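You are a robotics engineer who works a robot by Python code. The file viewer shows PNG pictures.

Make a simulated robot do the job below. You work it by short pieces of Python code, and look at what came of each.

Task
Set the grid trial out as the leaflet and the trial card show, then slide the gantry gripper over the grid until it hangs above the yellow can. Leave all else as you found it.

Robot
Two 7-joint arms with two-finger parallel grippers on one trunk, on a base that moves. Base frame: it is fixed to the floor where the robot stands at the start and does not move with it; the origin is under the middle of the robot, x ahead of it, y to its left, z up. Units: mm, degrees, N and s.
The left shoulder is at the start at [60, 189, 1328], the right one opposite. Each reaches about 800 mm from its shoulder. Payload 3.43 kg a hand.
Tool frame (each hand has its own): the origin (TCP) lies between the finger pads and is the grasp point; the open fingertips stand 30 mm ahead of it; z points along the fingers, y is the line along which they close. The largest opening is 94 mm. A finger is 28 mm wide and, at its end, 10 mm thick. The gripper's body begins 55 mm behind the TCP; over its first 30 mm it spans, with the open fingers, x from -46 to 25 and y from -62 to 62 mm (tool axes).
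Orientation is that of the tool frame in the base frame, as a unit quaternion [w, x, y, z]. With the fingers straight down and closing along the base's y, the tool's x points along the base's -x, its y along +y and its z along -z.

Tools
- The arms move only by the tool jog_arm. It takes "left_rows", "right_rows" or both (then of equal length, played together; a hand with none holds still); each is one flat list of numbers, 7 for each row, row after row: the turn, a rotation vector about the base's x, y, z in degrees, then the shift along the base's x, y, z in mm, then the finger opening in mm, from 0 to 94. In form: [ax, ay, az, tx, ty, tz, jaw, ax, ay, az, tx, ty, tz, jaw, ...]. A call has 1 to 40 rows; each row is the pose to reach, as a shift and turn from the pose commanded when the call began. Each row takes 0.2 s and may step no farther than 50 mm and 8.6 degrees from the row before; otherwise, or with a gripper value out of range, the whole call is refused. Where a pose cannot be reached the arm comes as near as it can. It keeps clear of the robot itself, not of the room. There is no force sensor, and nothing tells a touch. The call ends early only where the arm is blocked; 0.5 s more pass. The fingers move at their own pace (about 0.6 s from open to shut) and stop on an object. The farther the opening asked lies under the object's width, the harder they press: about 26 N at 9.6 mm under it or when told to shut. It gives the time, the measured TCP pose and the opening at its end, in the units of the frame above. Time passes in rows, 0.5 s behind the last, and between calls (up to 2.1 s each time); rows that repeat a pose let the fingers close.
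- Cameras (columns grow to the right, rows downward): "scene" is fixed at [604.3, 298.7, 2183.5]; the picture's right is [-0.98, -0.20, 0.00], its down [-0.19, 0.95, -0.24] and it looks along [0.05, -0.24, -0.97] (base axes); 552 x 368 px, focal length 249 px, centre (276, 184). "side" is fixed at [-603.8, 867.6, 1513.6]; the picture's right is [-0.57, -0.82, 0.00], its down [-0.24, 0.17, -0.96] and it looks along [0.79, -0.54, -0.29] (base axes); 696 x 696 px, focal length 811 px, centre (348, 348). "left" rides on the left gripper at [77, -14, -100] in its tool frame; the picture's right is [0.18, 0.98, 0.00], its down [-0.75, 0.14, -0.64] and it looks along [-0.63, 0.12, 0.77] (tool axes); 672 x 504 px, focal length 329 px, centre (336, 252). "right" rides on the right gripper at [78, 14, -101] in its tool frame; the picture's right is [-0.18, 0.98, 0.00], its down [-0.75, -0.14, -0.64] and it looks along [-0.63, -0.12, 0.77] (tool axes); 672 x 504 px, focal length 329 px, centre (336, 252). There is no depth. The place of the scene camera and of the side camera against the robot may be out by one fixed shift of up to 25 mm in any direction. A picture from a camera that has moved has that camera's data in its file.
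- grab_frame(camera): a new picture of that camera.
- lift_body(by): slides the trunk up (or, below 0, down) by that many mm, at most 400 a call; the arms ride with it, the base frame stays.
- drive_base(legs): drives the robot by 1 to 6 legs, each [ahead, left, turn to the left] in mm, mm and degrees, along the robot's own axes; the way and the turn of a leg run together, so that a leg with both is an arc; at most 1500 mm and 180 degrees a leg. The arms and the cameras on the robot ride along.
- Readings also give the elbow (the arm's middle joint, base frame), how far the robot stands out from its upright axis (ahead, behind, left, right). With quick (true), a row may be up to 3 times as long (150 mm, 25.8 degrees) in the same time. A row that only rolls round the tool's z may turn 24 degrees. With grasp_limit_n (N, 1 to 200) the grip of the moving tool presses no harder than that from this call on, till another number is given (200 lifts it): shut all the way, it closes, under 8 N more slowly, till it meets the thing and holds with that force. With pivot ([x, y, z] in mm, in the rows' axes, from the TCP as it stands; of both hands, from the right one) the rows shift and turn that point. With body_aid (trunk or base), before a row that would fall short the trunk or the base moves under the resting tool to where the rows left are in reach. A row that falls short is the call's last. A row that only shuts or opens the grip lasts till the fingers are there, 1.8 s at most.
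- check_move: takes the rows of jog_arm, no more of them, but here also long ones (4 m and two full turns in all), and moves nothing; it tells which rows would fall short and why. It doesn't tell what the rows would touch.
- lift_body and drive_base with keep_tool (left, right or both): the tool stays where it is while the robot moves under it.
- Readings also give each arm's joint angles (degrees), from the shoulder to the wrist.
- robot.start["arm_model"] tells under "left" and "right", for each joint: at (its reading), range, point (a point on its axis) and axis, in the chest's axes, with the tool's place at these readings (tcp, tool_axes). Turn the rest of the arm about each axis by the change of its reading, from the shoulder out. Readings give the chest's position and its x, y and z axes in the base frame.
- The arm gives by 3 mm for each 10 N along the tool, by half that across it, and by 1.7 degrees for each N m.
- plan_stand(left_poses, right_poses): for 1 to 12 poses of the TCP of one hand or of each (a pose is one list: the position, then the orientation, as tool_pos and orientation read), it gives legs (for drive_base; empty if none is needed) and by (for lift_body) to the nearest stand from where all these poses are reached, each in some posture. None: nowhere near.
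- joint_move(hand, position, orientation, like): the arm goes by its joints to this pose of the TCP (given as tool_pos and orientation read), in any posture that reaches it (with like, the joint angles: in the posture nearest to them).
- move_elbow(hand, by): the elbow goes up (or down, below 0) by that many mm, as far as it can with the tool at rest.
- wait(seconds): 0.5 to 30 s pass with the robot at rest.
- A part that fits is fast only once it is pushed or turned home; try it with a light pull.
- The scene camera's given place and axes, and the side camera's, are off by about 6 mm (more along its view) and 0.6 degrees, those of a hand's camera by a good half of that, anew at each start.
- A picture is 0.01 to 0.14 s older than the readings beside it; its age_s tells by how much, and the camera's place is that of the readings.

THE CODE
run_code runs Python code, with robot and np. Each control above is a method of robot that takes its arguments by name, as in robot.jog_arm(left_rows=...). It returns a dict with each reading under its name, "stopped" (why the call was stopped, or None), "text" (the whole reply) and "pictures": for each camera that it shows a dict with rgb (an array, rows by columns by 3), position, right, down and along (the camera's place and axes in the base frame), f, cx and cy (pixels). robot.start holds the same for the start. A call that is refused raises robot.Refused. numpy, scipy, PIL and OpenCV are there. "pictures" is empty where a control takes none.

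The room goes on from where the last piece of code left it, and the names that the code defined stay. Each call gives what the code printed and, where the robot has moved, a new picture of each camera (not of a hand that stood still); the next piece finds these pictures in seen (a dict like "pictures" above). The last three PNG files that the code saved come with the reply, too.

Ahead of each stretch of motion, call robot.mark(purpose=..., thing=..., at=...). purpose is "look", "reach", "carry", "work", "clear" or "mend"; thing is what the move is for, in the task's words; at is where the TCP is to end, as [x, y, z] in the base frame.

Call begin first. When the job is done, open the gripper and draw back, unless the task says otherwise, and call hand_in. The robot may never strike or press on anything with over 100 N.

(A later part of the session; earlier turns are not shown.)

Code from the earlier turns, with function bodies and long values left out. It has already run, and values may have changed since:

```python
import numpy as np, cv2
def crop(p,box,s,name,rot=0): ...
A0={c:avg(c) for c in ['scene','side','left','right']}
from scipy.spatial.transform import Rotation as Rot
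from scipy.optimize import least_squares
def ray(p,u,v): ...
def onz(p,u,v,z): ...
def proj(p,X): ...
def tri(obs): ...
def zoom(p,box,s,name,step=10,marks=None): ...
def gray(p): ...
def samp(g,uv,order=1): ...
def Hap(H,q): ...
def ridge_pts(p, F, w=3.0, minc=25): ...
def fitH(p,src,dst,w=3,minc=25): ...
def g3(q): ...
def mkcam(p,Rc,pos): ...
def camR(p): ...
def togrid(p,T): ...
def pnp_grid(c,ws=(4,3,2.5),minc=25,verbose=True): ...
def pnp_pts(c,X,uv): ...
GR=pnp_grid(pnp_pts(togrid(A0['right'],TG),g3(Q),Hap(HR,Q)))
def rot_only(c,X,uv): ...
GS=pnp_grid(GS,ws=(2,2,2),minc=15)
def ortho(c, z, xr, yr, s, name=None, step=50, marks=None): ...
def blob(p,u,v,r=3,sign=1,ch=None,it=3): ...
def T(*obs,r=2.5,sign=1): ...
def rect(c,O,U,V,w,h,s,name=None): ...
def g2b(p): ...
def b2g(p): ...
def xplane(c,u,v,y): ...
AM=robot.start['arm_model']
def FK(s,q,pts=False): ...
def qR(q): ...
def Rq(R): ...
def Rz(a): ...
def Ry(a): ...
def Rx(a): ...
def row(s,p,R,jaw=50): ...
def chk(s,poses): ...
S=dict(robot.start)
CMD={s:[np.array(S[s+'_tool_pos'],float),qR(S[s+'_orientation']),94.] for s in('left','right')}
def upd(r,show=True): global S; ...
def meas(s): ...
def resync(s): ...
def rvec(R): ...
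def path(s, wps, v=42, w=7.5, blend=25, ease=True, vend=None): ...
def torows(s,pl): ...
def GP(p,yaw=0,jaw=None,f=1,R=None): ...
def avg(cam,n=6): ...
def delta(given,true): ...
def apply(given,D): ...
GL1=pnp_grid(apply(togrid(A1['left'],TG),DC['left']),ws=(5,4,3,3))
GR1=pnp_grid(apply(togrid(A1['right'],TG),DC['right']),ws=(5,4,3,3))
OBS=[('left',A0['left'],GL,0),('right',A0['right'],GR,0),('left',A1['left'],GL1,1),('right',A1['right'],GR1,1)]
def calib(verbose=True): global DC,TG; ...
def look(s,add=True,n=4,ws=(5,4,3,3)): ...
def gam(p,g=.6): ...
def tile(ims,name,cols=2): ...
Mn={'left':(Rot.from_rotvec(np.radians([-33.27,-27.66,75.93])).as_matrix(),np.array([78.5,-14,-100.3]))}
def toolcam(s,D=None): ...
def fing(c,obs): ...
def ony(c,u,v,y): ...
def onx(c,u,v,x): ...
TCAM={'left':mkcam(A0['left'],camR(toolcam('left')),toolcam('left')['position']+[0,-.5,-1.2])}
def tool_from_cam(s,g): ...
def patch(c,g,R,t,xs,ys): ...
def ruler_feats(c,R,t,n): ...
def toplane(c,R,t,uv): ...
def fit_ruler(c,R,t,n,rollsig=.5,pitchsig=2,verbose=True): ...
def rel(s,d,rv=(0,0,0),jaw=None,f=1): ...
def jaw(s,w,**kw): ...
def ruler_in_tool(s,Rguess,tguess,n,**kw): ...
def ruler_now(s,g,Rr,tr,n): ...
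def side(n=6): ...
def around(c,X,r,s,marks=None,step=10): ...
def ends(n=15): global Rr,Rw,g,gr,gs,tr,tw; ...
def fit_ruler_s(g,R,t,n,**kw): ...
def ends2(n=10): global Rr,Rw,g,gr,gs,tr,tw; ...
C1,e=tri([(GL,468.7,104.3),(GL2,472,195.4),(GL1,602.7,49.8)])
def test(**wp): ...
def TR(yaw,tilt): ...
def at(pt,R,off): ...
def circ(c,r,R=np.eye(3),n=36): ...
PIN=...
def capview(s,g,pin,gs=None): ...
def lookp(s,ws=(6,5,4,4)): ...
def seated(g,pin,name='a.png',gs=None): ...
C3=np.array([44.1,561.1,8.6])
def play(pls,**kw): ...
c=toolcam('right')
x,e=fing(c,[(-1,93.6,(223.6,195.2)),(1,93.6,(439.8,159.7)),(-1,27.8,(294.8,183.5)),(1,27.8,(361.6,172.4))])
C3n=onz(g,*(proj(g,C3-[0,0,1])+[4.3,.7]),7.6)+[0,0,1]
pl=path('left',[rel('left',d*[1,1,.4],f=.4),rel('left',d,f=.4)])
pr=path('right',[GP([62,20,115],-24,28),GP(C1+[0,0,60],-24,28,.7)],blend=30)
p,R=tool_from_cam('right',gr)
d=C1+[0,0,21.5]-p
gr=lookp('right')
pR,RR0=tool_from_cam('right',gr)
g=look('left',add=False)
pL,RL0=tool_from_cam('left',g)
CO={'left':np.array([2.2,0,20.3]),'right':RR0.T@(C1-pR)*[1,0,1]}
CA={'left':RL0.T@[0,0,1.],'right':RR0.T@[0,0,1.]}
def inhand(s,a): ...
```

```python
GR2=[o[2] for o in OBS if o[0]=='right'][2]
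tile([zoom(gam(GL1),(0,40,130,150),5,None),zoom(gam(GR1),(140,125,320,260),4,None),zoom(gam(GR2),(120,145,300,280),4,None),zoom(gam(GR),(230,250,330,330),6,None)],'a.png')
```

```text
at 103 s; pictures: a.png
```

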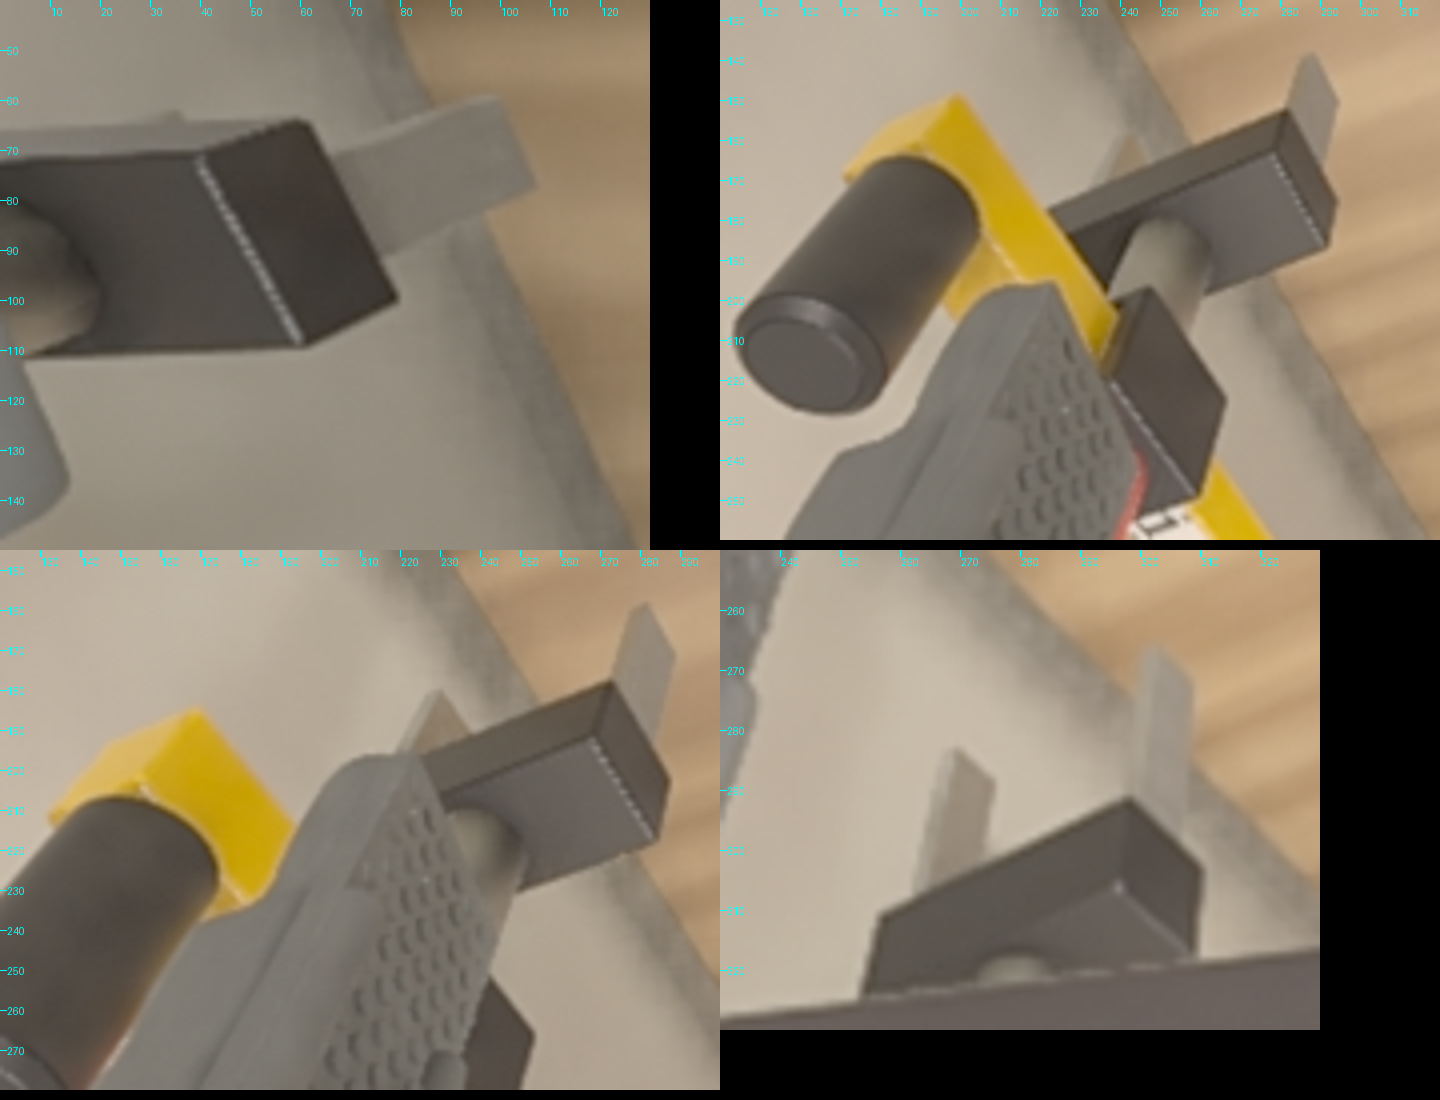

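```python
print('block top near-left',tri([(GL1,39.5,70.5),(GR1,278,162.5),(GR2,268,191),(GR,296.5,305.5)]))
print('block top far-left',tri([(GL1,61,109.5),(GR1,292,186),(GR2,284.5,217.5)]))
print('block bottom near-left',tri([(GL1,61,63.5),(GR1,282,152),(GR2,273,177),(GR,298.3,291)]))
print('block bottom far-left',tri([(GL1,80,100),(GR1,294.5,175),(GR2,287.5,202.5),(GR,310.7,303)]))
print('finger tip near',tri([(GL1,99.5,59),(GR1,288,138),(GR2,281.5,158),(GR,302.5,266)]))
print('finger tip far',tri([(GL1,107.5,77.5),(GR1,295,150.5),(GR2,289,171),(GR,309,272.5)]))
print('other finger near',tri([(GL1,35.5,62),(GR1,242.5,158.3),(GR2,230,179.5),(GR,269.5,282.7)]))
print('arm end bottom-left',tri([(GR1,199.5,148),(GR2,169,184)]),'top-left',tri([(GR1,189.5,160.5),(GR2,154.5,203)]),'top right',tri([(GR1,170.5,169),(GR2,132,212)]))
print('black handle top',tri([(GR1,160.5,217.5),(GS,200+1290/3.3,230+78/3.3)]))
```

```text
block top near-left (array([ -15.61, -461.57,  215.88]), [[0.4, -0.1], [0.2, -0.1], [-0.0, 0.3], [-0.3, 0.1]])
block top far-left (array([  14.51, -461.15,  216.26]), [[0.1, -0.8], [0.1, 0.6], [-0.0, 0.0]])
block bottom near-left (array([ -15.72, -460.86,  189.31]), [[0.1, 0.1], [-0.0, -0.2], [-0.0, 0.2], [-0.0, 0.0]])
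block bottom far-left (array([  14.77, -461.34,  188.35]), [[-0.3, -0.2], [-0.0, 0.2], [0.2, -0.0], [-0.0, -0.1]])
finger tip near (array([  -8.87, -464.38,  127.59]), [[-0.4, -0.0], [0.2, 0.1], [-0.1, 0.1], [0.1, -0.2]])
finger tip far (array([   8.5 , -464.1 ,  127.43]), [[-0.0, -0.2], [-0.2, -0.2], [-0.0, 0.3], [0.2, -0.0]])
other finger near (array([  -8.71, -531.75,  128.02]), [[0.1, 0.0], [-0.2, -0.2], [0.3, 0.2], [-0.0, 0.0]])
arm end bottom-left (array([ -72.62, -491.85,  280.22]), [[0.0, 0.0], [-0.0, -0.0]]) top-left (array([ -72.26, -491.98,  303.53]), [[0.2, 0.2], [-0.3, -0.2]]) top right (array([ -72.06, -510.59,  302.17]), [[0.1, 0.1], [-0.2, -0.1]])
black handle top (array([ -59.7 , -502.57,  356.89]), [[0.5, 0.4], [0.2, 0.0]])
at 103 s; pictures: none, as the robot has not moved
```

```python
YW={'right':80,'left':-65};PN={'right':'FR','left':'BL'}
HV={s:at(PIN[PN[s]]+[0,0,42.5],TR(YW[s],0),CO[s]) for s in YW};print(HV)
robot.mark(purpose='carry',thing='yellow caps',at=g2b(HV['right']-[0,0,18]).tolist())
pr=path('right',[rel('right',[0,0,30],f=.5),GP([55,30,85],-10,0),GP([45,-270,85],60,0),GP(HV['right']+[8,25,10],80,0),GP(HV['right']+[0,0,1],80,0,.5)],blend=30)
pl=path('left',[rel('left',[3,-1,45],f=.5),GP([70,548,125],10,0),GP([190,370,135],-20,0),GP([275,90,90],-60,0),GP(HV['left']+[0,5,8],-65,0),GP(HV['left'],-65,0,.5)],blend=30)
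print(len(pr),len(pl))
play({'left':pl,'right':pr})
g=look('left',ws=(8,6,5,5));gr=look('right',ws=(8,6,5,5));gs=side()
def capv(s,g,gs=None):
    pin=PIN[PN[s]];p,R=tool_from_cam(s,g);top=p+R@CO[s];ax=R@CA[s];bot=top-16*ax;print(s,'tool',p,'bottom',bot,'off',(bot-pin)[:2],'ax',ax*57.3)
    ims=[inhand(s,g)]
    if gs is not None: ims.append(around(gam(gs,.7),(top+bot)/2-[0,0,6],16,19.5,np.r_[circ(bot,8,n=12),circ(pin+[0,0,8],3.7,n=8)]))
    return bot-pin-[0,0,8],ims
oL,i1=capv('left',g,gs);oR,i2=capv('right',gr,gs);tile(i1+i2,'a.png')
```

```text
{'right': array([ -38.05, -411.74,   65.41]), 'left': array([292.73,  27.41,  62.8 ])}
21 20
left t 108.5 grid [291.75  26.17  61.67] err [-0.42 -1.52 -1.13] [-0.15 -0.06 -0.04] w 15.2 q [7.6, 56.7, 21.5, 77.9, 0.2, 23.8, -60.2]
right t 108.5 grid [ -38.42 -411.58   66.29] err [-0.39  0.01 -0.12] [-0.34  0.13  0.07] w 14.6 q [17.3, 7.5, 81.2, 91.1, -57.0, 0.3, -52.9]
pnp 103 0.014 0.048 [242.07  97.47 166.22]
shift [ 0.04 -0.58 -0.16] [-0.02  0.07 -0.07]
pnp 50 0.013 0.033 [ -68.23 -485.58  165.91]
shift [0.07 0.92 0.03] [ 0.   -0.01  0.  ]
left tool [291.16  27.09  60.63] bottom [290.25  29.02  24.33] off [-1.55 -0.38] ax [-0.06  0.13 57.3 ]
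right tool [ -40.54 -411.85   65.44] bottom [ -40.5  -410.41   26.53] off [-2.7  -0.11] ax [ 0.49 -0.08 57.3 ]
at 108 s; pictures: scene, right, left, side, a.png
```

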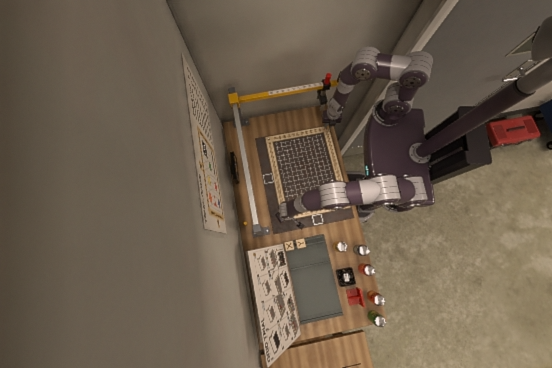

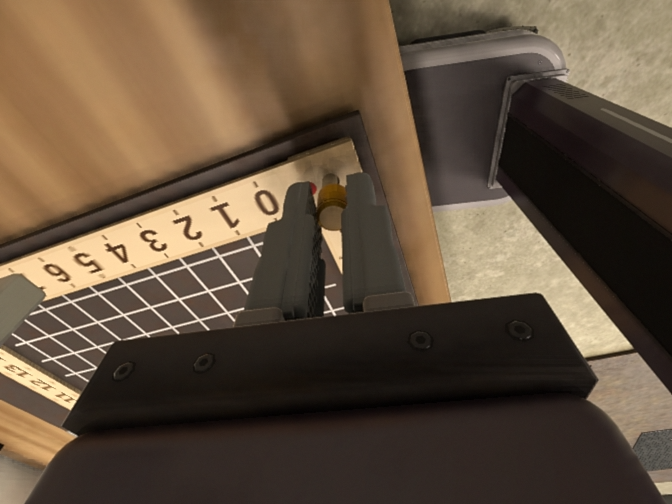

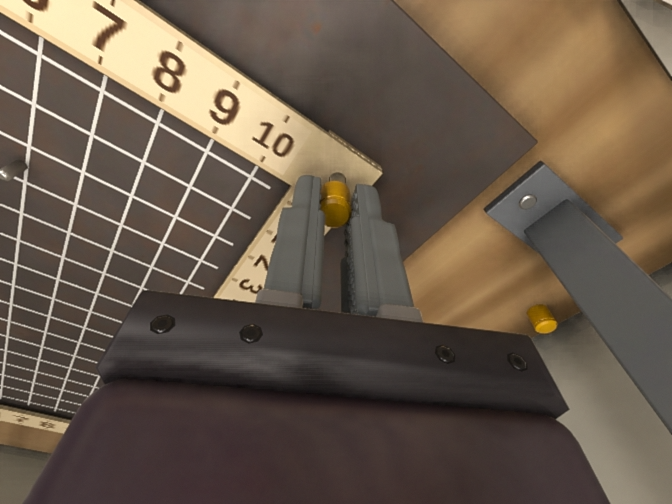

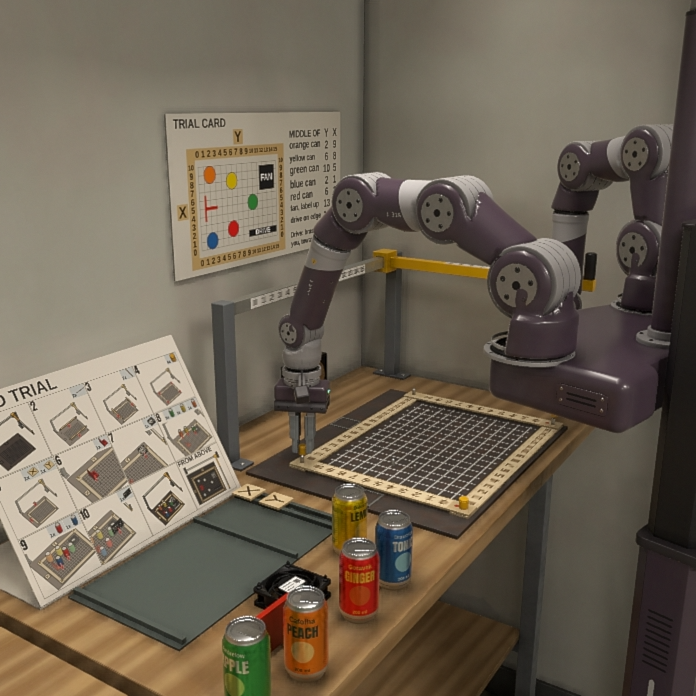

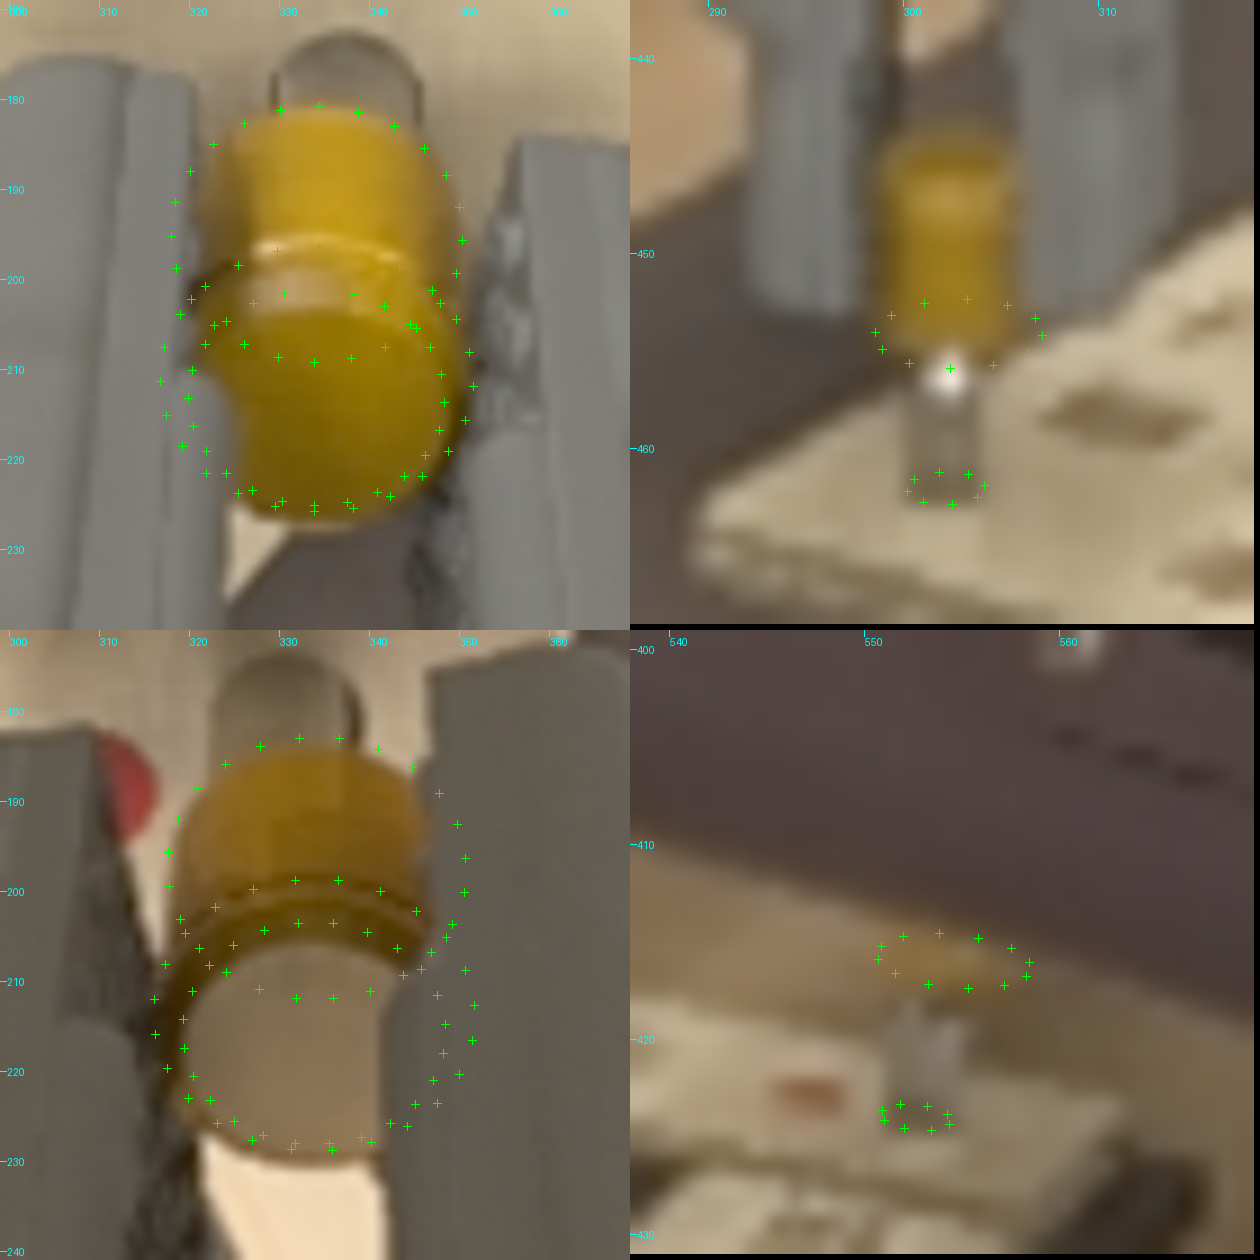

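```python
CO['left']=np.array([2.7,0,19.5]);CO['right'][0]-=.4
robot.mark(purpose='work',thing='yellow caps',at=g2b(HV['right']-[0,0,18]).tolist())
play({'left':path('left',[rel('left',[1.7,-.1,-1],f=.03),rel('left',[1.7,-.1,-6],f=.08)]),'right':path('right',[rel('right',[2.6,-.3,-2],[0,-.3,0],f=.05),rel('right',[2.6,-.3,-7],[0,-.3,0],f=.08)])})
g=lookp('left',ws=(8,6,5,5));gr=lookp('right',ws=(8,6,5,5));gs=side()
oL,i1=capv('left',g,gs);oR,i2=capv('right',gr,gs);tile(i1+i2,'a.png')
```

```text
left t 109.8 grid [293.2   29.36  57.97] err [-1.93  1.41  1.17] [-0.15 -0.06 -0.04] w 15.2 q [7.7, 57.6, 21.4, 77.1, 0.2, 23.8, -60.3]
right t 109.8 grid [ -36.77 -412.06   58.49] err [-1.21 -0.53 -0.92] [-0.24 -0.06  0.07] w 14.6 q [17.3, 8.0, 83.1, 88.4, -57.1, 0.1, -52.8]
pnp 102 0.015 0.045 [243.17  98.34 162.01]
shift [ 0.27 -0.45  0.84] [ 0.12 -0.02 -0.  ]
pnp 41 0.007 0.018 [ -66.56 -486.12  159.19]
shift [0.2  1.14 0.21] [ 0.17 -0.03 -0.02]
left tool [292.26  27.93  56.44] bottom [291.15  30.32  20.94] off [-0.65  0.92] ax [-0.06  0.14 57.3 ]
right tool [ -38.02 -412.52   58.86] bottom [ -37.59 -410.75   19.95] off [ 0.21 -0.45] ax [ 0.01 -0.   57.3 ]
at 110 s; pictures: scene, right, left, side, a.png
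```

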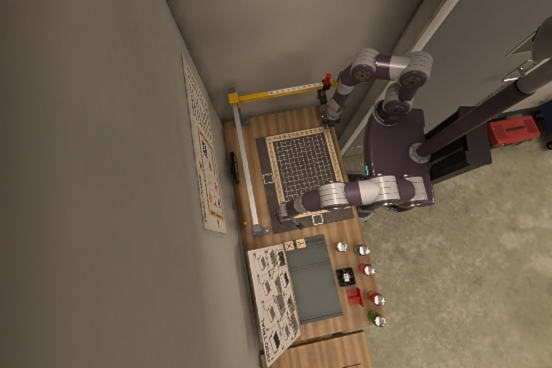

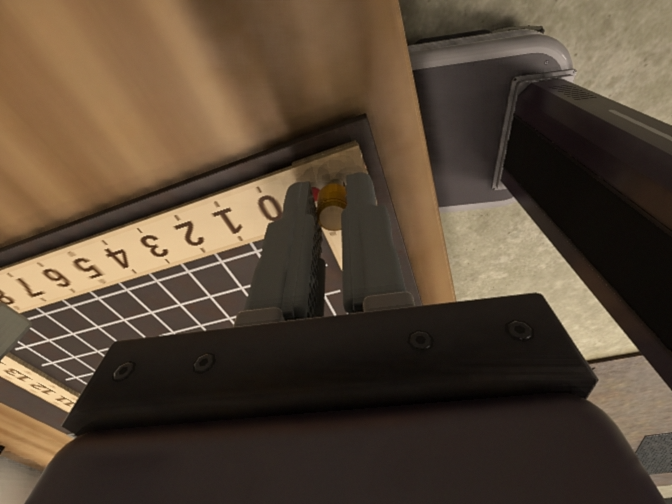

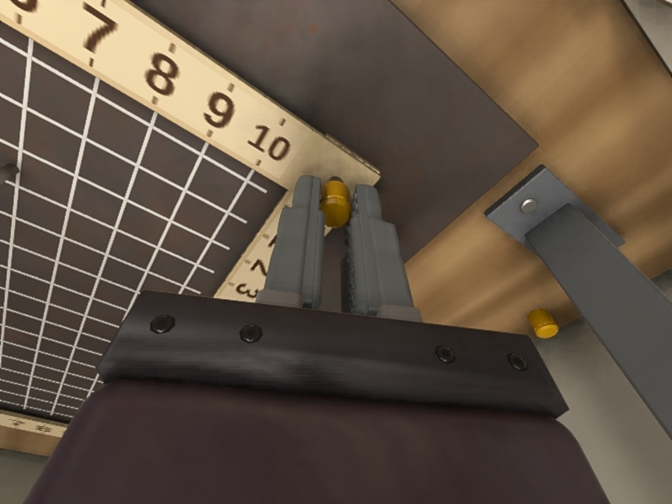

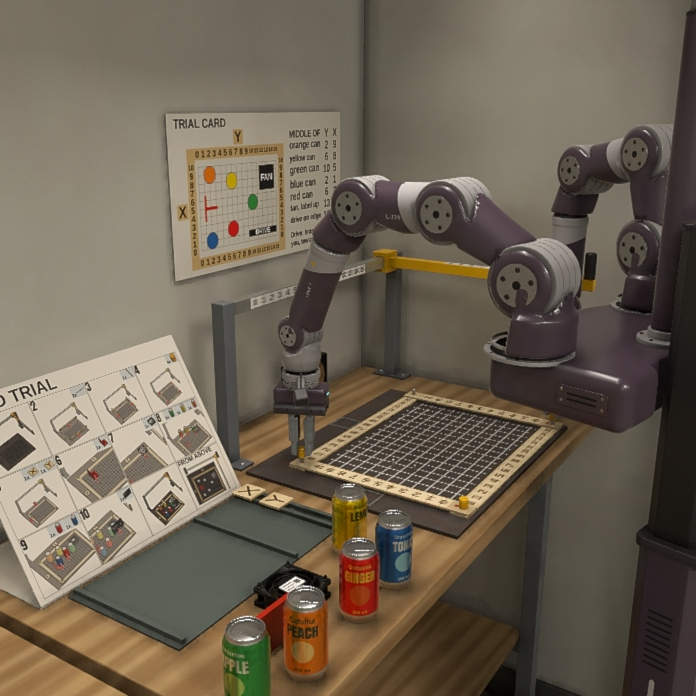

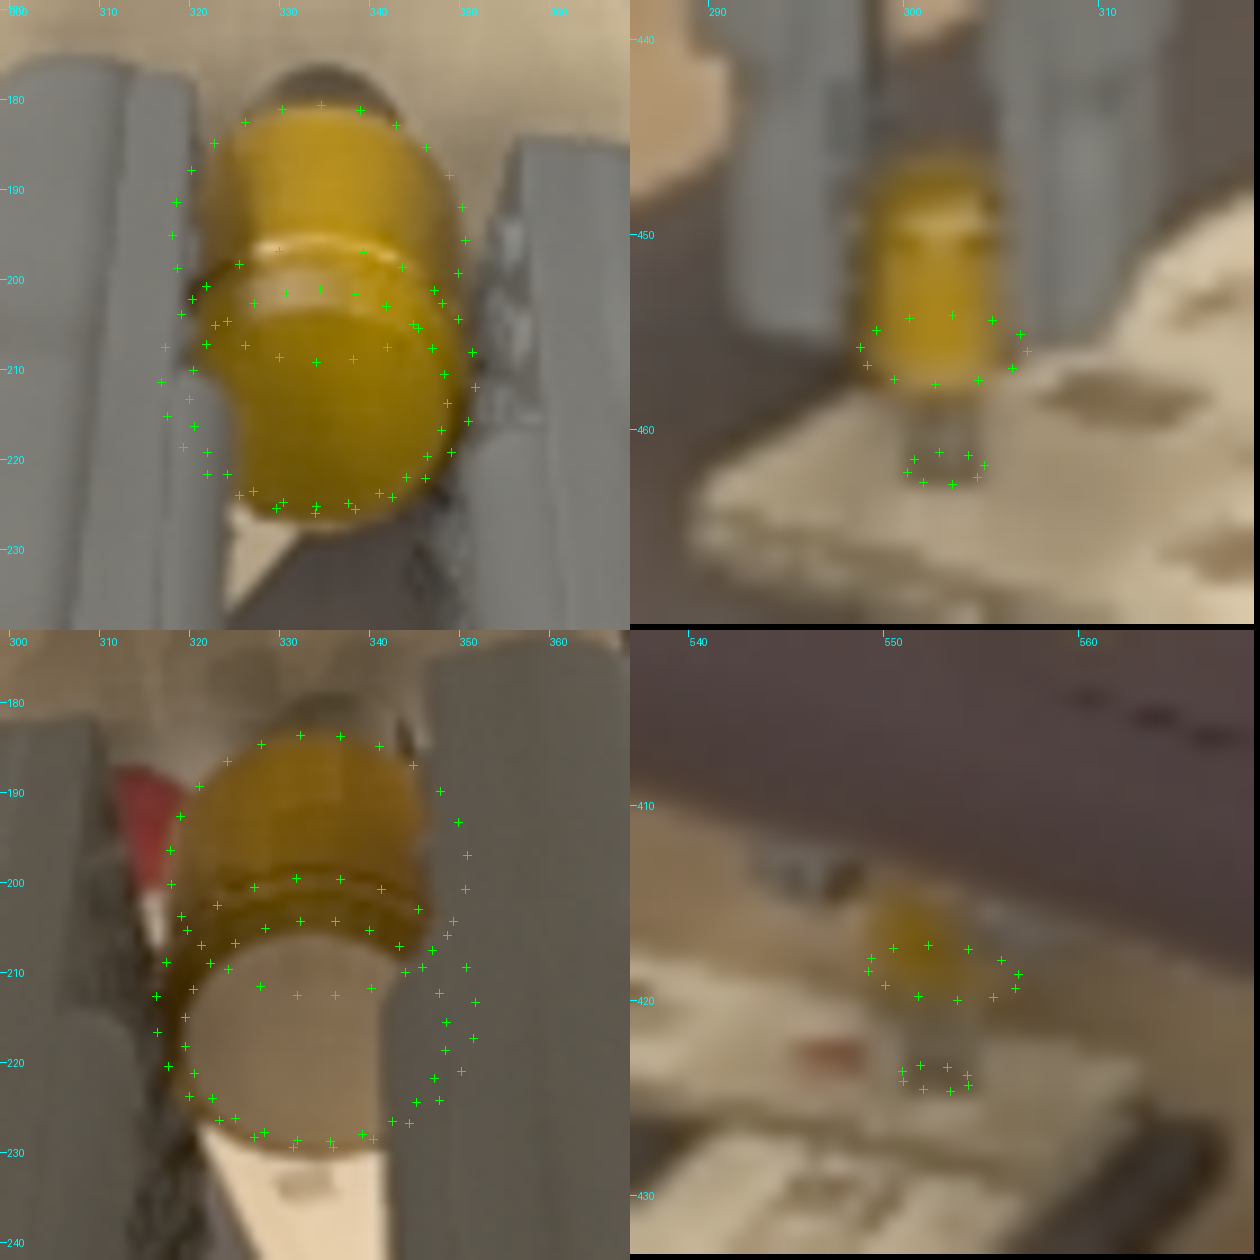

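```python
CO['left']=np.array([2.0,0,20.6])
play({'left':path('left',[rel('left',[.2,-.3,-4],f=.1),rel('left',[.2,-.3,-12],f=.12),rel('left',[.2,-.3,-17],f=.08)]),'right':path('right',[rel('right',[-.2,.4,-4],f=.1),rel('right',[-.2,.4,-12],f=.12),rel('right',[-.2,.4,-17],f=.08)])})
g=lookp('left',ws=(8,6,5,5));gr=lookp('right',ws=(8,6,5,5));gs=side()
oL,i1=capv('left',g,gs);oR,i2=capv('right',gr,gs);tile(i1+i2,'a.png')
```

```text
left t 111.3 grid [293.68  27.42  46.17] err [-1.03  0.01  6.37] [-0.11  0.04 -0.04] w 15.2 q [7.6, 60.3, 21.1, 74.8, 0.1, 23.8, -60.1]
right t 111.3 grid [ -37.9  -410.61   45.69] err [-2.47  0.08  3.28] [-0.39 -0.24  0.07] w 14.8 q [16.9, 9.1, 86.8, 83.4, -56.9, 0.3, -52.7]
pnp 89 0.014 0.04 [244.26  97.37 149.83]
shift [-0.36  0.18  0.33] [-0.03  0.    0.08]
pnp 37 0.008 0.014 [ -67.35 -485.3   146.42]
shift [-1.34  0.43  0.45] [-0.03 -0.06  0.05]
left tool [293.23  27.08  44.12] bottom [292.38  28.88   7.52] off [ 0.58 -0.52] ax [-0.01  0.06 57.3 ]
right tool [ -38.62 -411.96   45.96] bottom [ -38.12 -410.28    7.04] off [-0.32  0.02] ax [-0.09  0.14 57.3 ]
at 111 s; pictures: scene, right, left, side, a.png
```

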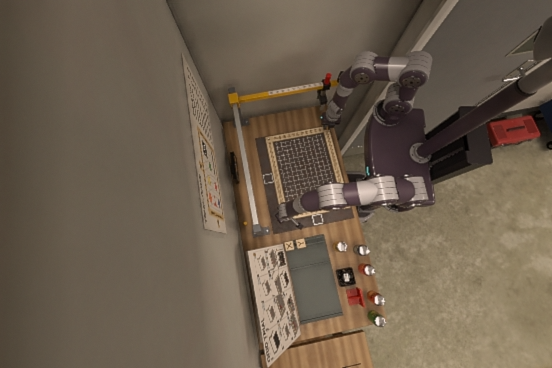

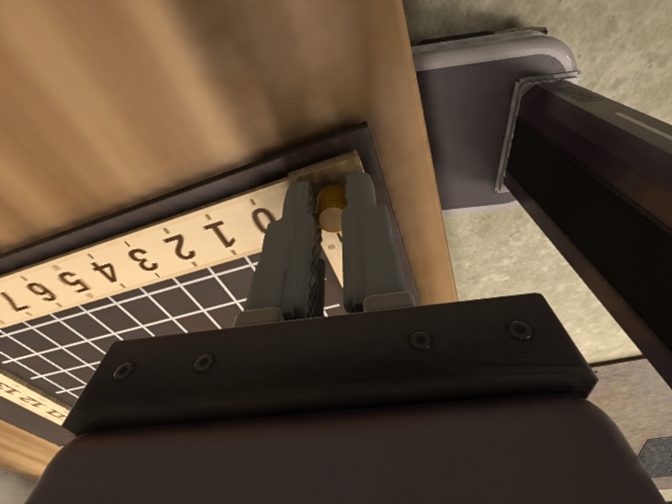

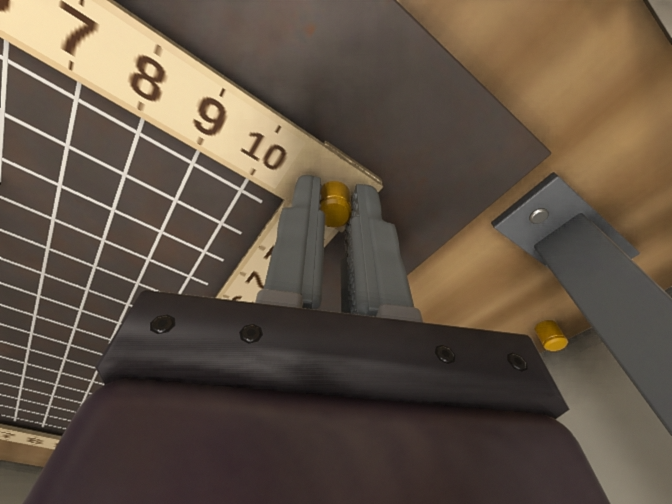

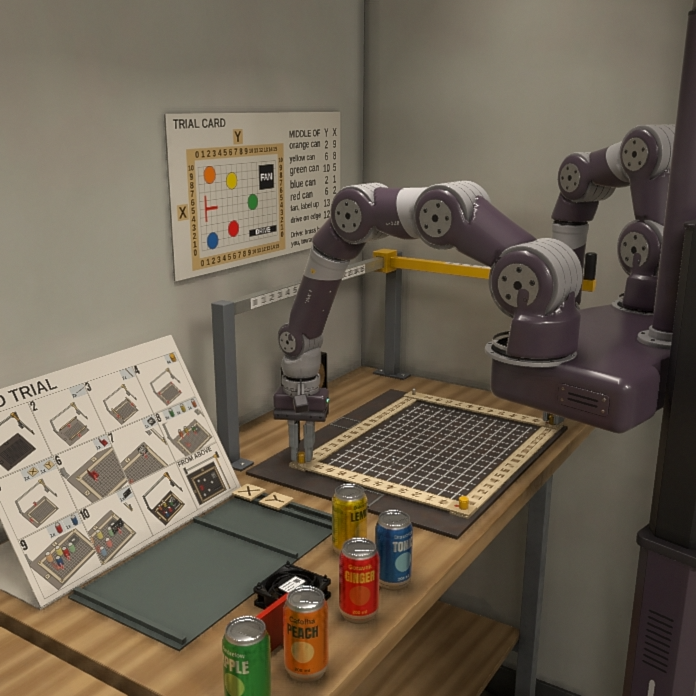

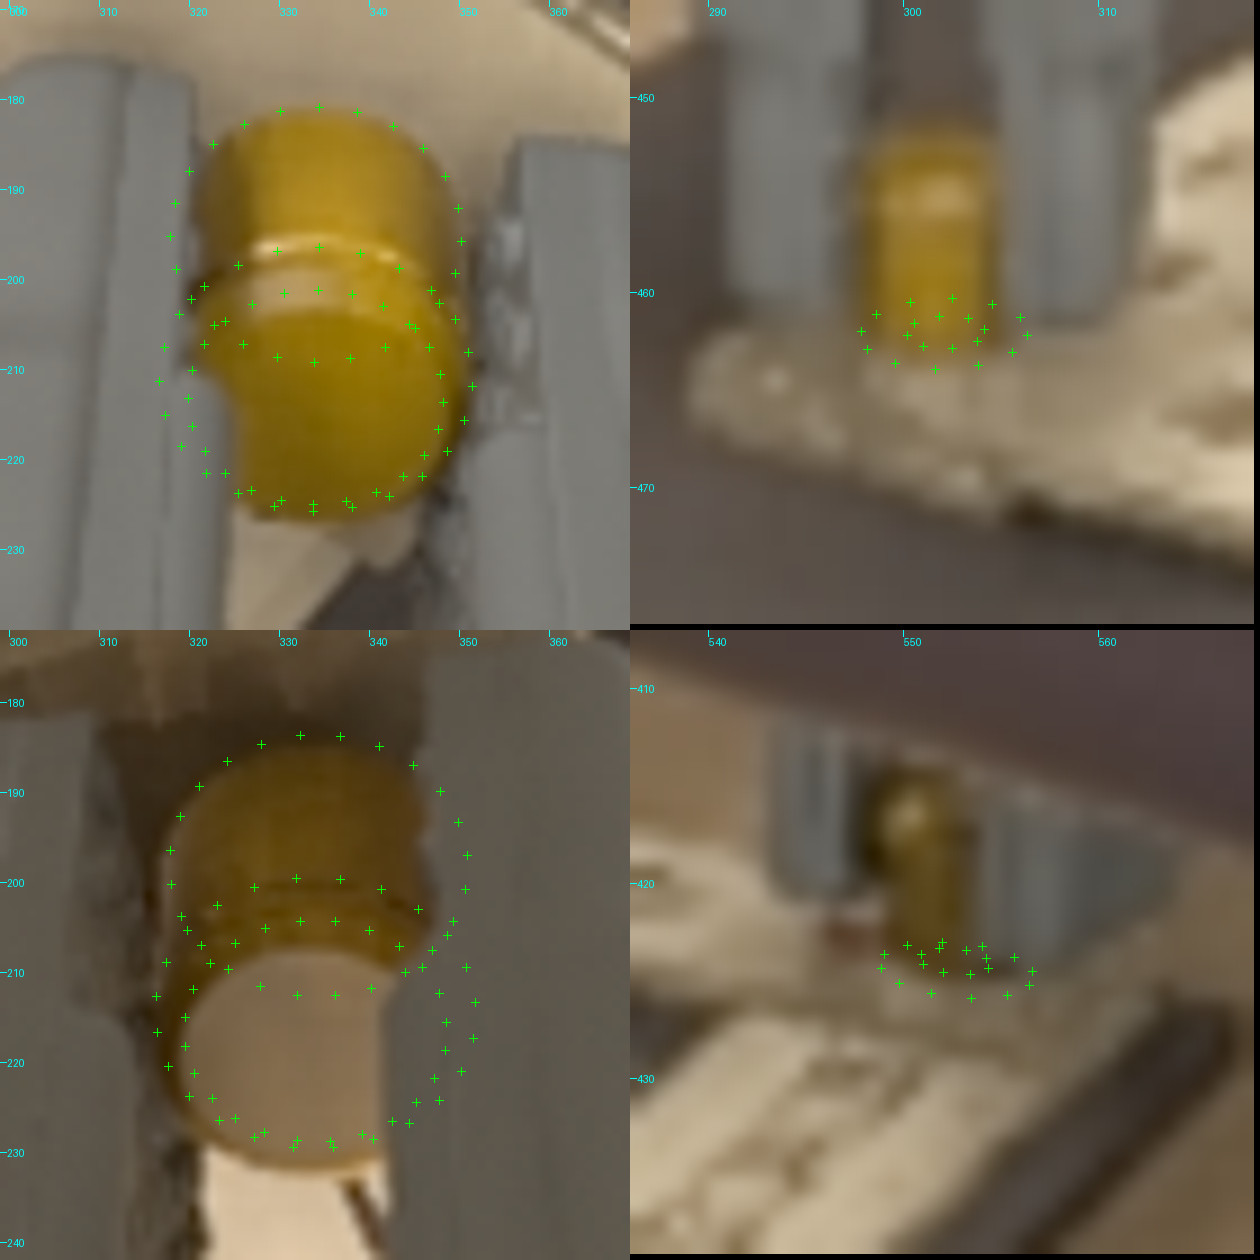

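```python
def pull(zs): 
    play({s:[(CMD[s][0]+[0,0,z],CMD[s][1],0) for z in zz] for s,zz in zs.items()},grasp_limit_n=2)
pull({'left':(2,4,4.5,4.5,5.5,7,8.5,10,10.5),'right':(2,3.5,4,4,5,6.5,8,9.5,10)})
g=lookp('left',ws=(8,6,5,5));gr=lookp('right',ws=(8,6,5,5));gs=side()
oL,i1=capv('left',g,gs);oR,i2=capv('right',gr,gs)
def seat_im(g,pin): return around(gam(g,.7),pin+[0,0,16],35,9,np.r_[circ(pin+[0,0,23],8,n=24),circ(pin+[0,0,8],8,n=24)])
tile([i1[0],seat_im(g,PIN['BL']),i2[0],seat_im(gr,PIN['FR'])],'a.png')
```

```text
left t 113.5 grid [292.86  27.    51.07] err [-1.63 -0.69  0.77] [-0.04 -0.11 -0.04] w 15.7 q [7.6, 58.7, 21.4, 76.1, 0.2, 23.6, -60.3]
right t 113.5 grid [ -36.88 -411.79   51.49] err [-1.07 -0.62 -0.92] [-0.08 -0.04 -0.02] w 16.1 q [17.6, 9.2, 84.6, 86.1, -57.2, -0.3, -52.9]
pnp 96 0.018 0.045 [244.36  97.17 155.93]
shift [-0.2   0.92 -0.66] [ 0.   -0.11  0.03]
pnp 39 0.011 0.032 [ -67.17 -486.63  150.39]
shift [-0.7   0.19  0.82] [0.01 0.03 0.  ]
left tool [293.39  26.75  50.34] bottom [292.6   28.52  13.74] off [ 0.8  -0.88] ax [-0.09  0.1  57.3 ]
right tool [ -38.44 -412.4    50.58] bottom [ -37.96 -410.37   11.68] off [-0.16 -0.07] ax [-0.07 -0.37 57.3 ]
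at 113 s; pictures: scene, right, left, side, a.png
```

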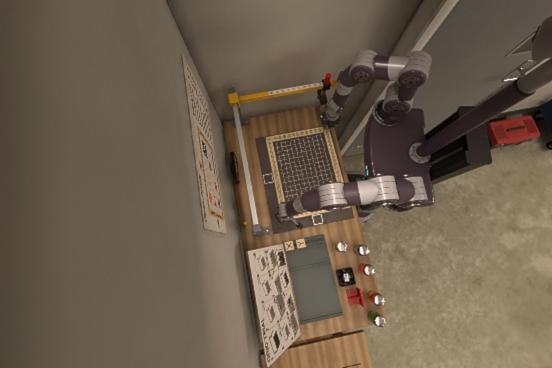

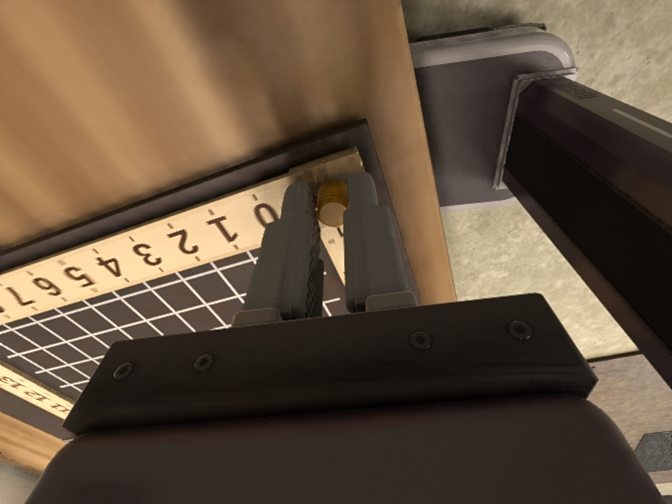

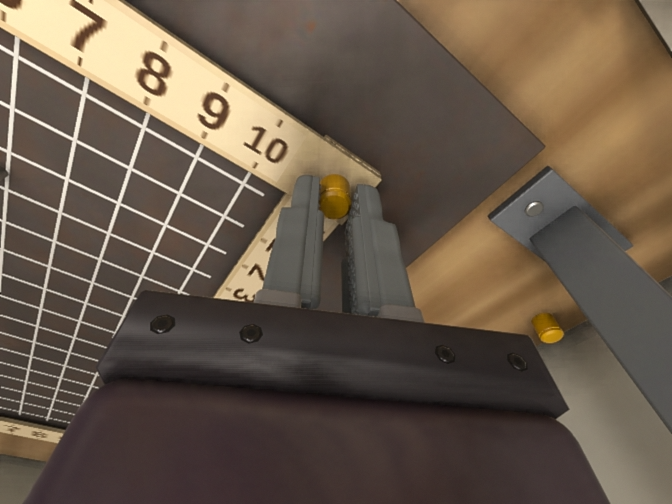

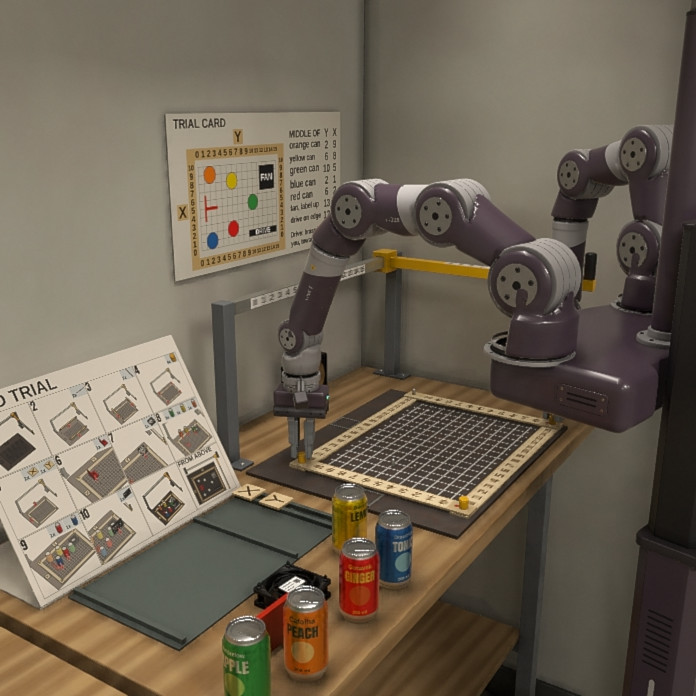

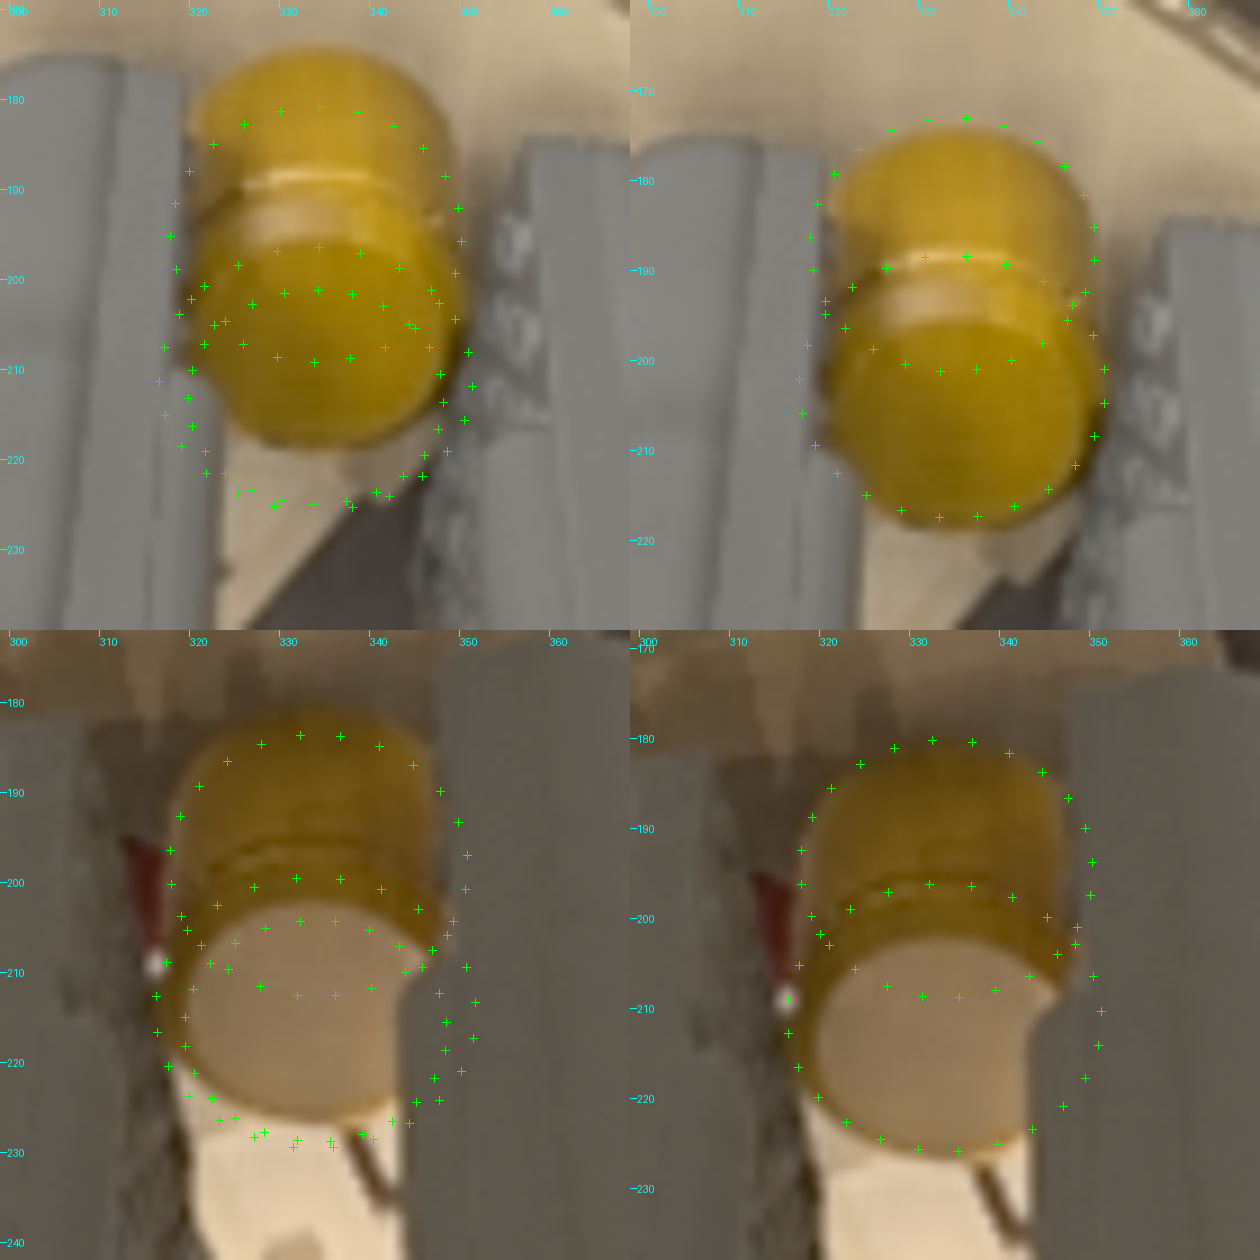

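```python
GRm=[o[2] for o in OBS if o[0]=='right'][-2]
print(onz(g,549.5,333.5,9.3))
tile([zoom(g,(525,305,575,355),10,None),zoom(GRm,(620,310,670,360),10,None)],'a.png')
def chest():
    return np.array(S['chest position'],float),Rot.from_matrix(np.array(S['chest axes']).T).as_matrix()
def simik(s,pl,q=None):
    q=np.array(S[s+'_joint angles'] if q is None else q,float);pc,Rch=chest();out=[];rg=np.array(AM[s]['range'])
    for p,R,_ in pl:
        pt,Rt=Rch.T@(p-pc),Rch.T@R;q0=q.copy()
        def res(x):
            a,b=FK(s,x);return np.r_[a-pt,rvec(b@Rt.T)*4,(x-q0)*.03]
        so=least_squares(res,np.clip(q,rg[:,0]+.01,rg[:,1]-.01),bounds=(rg[:,0],rg[:,1]));q=so.x;out.append(np.r_[q,np.linalg.norm(so.fun[:6])])
    return np.array(out)
C4=np.array([497,21,8.6]);R4=TR(-160,40);off4=np.array([-5.6,0,21.4]);p4=at(C4,R4,off4);print(p4)
R5=TR(-200,40);p5=at(PIN['BR']+[0,0,42],R5,off4);print(p5)
pl=path('left',[rel('left',[0,0,25],f=.6),GP([305,-15,95],jaw=28,R=TR(-100,10)),GP([385,-28,85],jaw=28,R=TR(-150,33)),GP(p4+[-15,-5,35],jaw=28,R=R4),GP(p4,jaw=28,R=R4),GP(p4+[-15,-5,35],jaw=28,R=R4),GP([380,-80,80],jaw=28,R=TR(-168,40)),GP(p5+[0,20,15],jaw=28,R=R5),GP(p5-[0,0,20],jaw=28,R=R5)],blend=20)
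print(simik('left',pl)[::2].round(0))
print(robot.check_move(left_rows=torows('left',pl[:40]))['text'],len(pl))
```

```text
[492.24  22.94   9.3 ]
[488.11  17.76  28.59]
[ 282.91 -407.06   61.99]
[[   7.   58.   21.   76.   -0.   25.  -60.    0.]
 [   5.   55.   20.   77.   -6.   28.  -61.    0.]
 [   1.   56.   19.   76.  -13.   30.  -65.    0.]
 [  -3.   56.   19.   75.  -21.   32.  -69.    0.]
 [  -5.   57.   20.   73.  -35.   30.  -68.    0.]
 [  -6.   58.   22.   70.  -50.   28.  -66.    0.]
 [  -7.   58.   27.   66.  -66.   26.  -64.    0.]
 [  -4.   63.   27.   57.  -79.   23.  -65.    0.]
 [   1.   81.   15.   45.  -79.   20.  -77.    0.]
 [  -1.   68.   29.   47.  -89.   20.  -66.    0.]
 [  -9.   52.   48.   49. -100.   22.  -51.    0.]
 [ -18.   50.   51.   50. -101.   23.  -49.    0.]
 [ -26.   54.   46.   50.  -97.   23.  -53.    0.]
 [ -34.   60.   36.   49.  -91.   22.  -60.    0.]
 [ -40.   72.   22.   47.  -79.   22.  -74.    0.]
 [ -42.   88.    8.   40.  -67.   24.  -87.    0.]]
every row is in reach 31
at 113 s; pictures: scene, side, a.png
```

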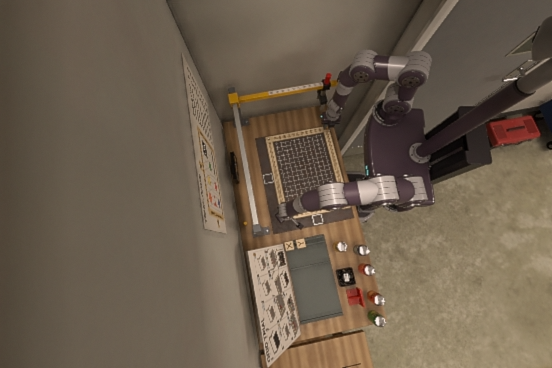

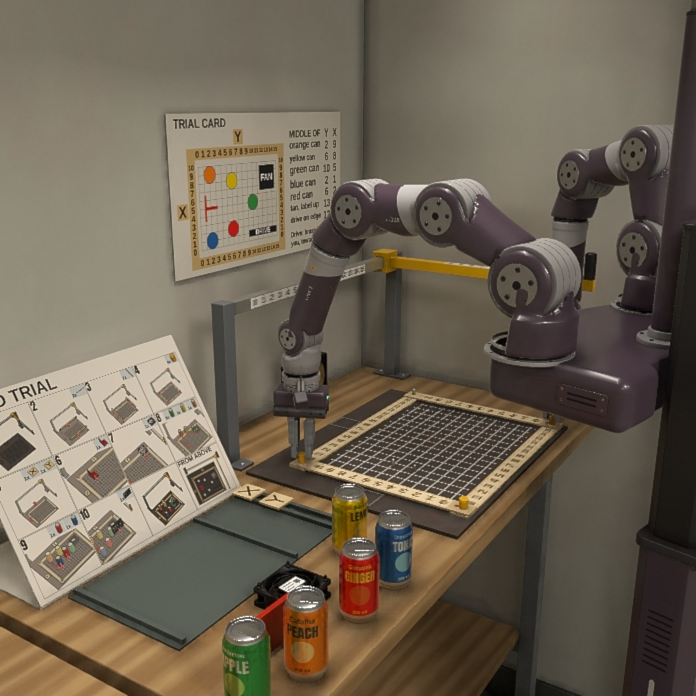

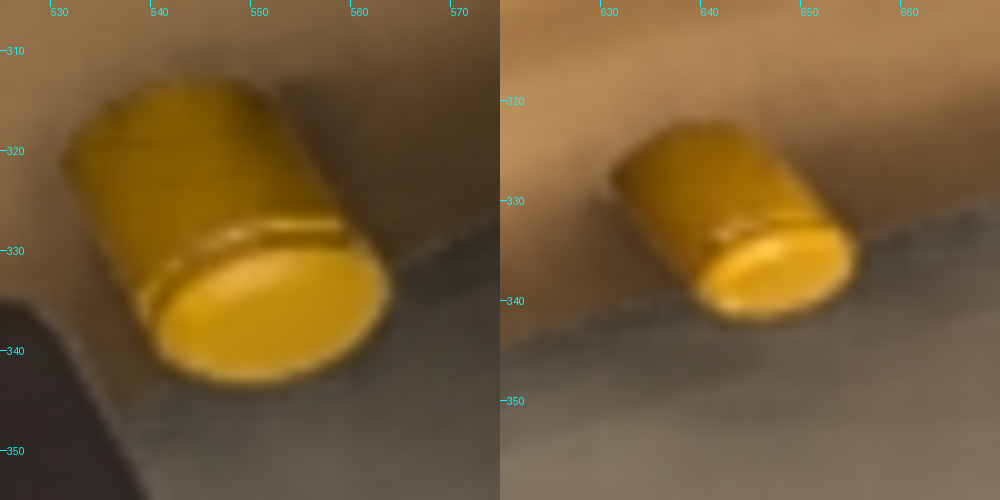

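```python
C4,e=tri([(g,552,336.2),(GRm,647.5,337.5)]);print(C4,e);C4[2]=8.6
p4=at(C4,R4,off4)
robot.mark(purpose='clear',thing='yellow caps',at=g2b([-32,-385,100]).tolist())
play({s:[(CMD[s][0],CMD[s][1],28)] for s in CMD},check=False,grasp_limit_n=200)
robot.mark(purpose='reach',thing='last yellow cap',at=g2b(p4).tolist())
pl=path('left',[rel('left',[0,0,25],f=.6),GP([305,-15,95],jaw=28,R=TR(-100,10)),GP([385,-28,85],jaw=28,R=TR(-150,33)),GP(p4+[-12,-4,30],jaw=28,R=R4,f=.6)],blend=25)
pr=path('right',[rel('right',[0,0,25],f=.6),GP([-32,-385,100],80,28,.6)])
play({'left':pl,'right':pr})
g=look('left',add=False);print(tool_from_cam('left',g)[0])
around(gam(g,.7),C4,40,9,np.r_[circ(C4-[0,0,1],8,n=16),circ(C4-[0,0,16],8,n=16)]).save('a.png')
```

```text
[499.15  21.42   8.24] [[0.2, 0.3], [-0.1, -0.2]]
left t 114.3 grid [293.08  27.02  51.47] err [-1.43 -0.59  1.17] [-0.15 -0.06 -0.04] w 27.4 q [7.6, 58.6, 21.4, 76.2, 0.2, 23.7, -60.2]
right t 114.3 grid [ -36.52 -411.73   51.09] err [-0.77 -0.42 -1.32] [ 0.08 -0.03  0.07] w 27.8 q [17.6, 9.3, 84.1, 86.5, -57.2, -0.3, -53.0]
left t 118.7 grid [476.39  15.76  57.86] err [-2.32  0.73 -0.73] [-0.33  0.2  -0.01] w 27.4 q [1.8, 76.2, 17.8, 47.4, -81.6, 19.2, -74.3]
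right t 118.7 grid [ -30.7  -384.01   97.99] err [ 0.81  1.42 -2.01] [ 0.11 -0.23  0.07] w 27.8 q [10.5, 4.0, 73.2, 102.6, -53.7, -0.3, -49.3]
[476.68  15.71  58.32]
at 119 s; pictures: scene, right, left, side, a.png
```

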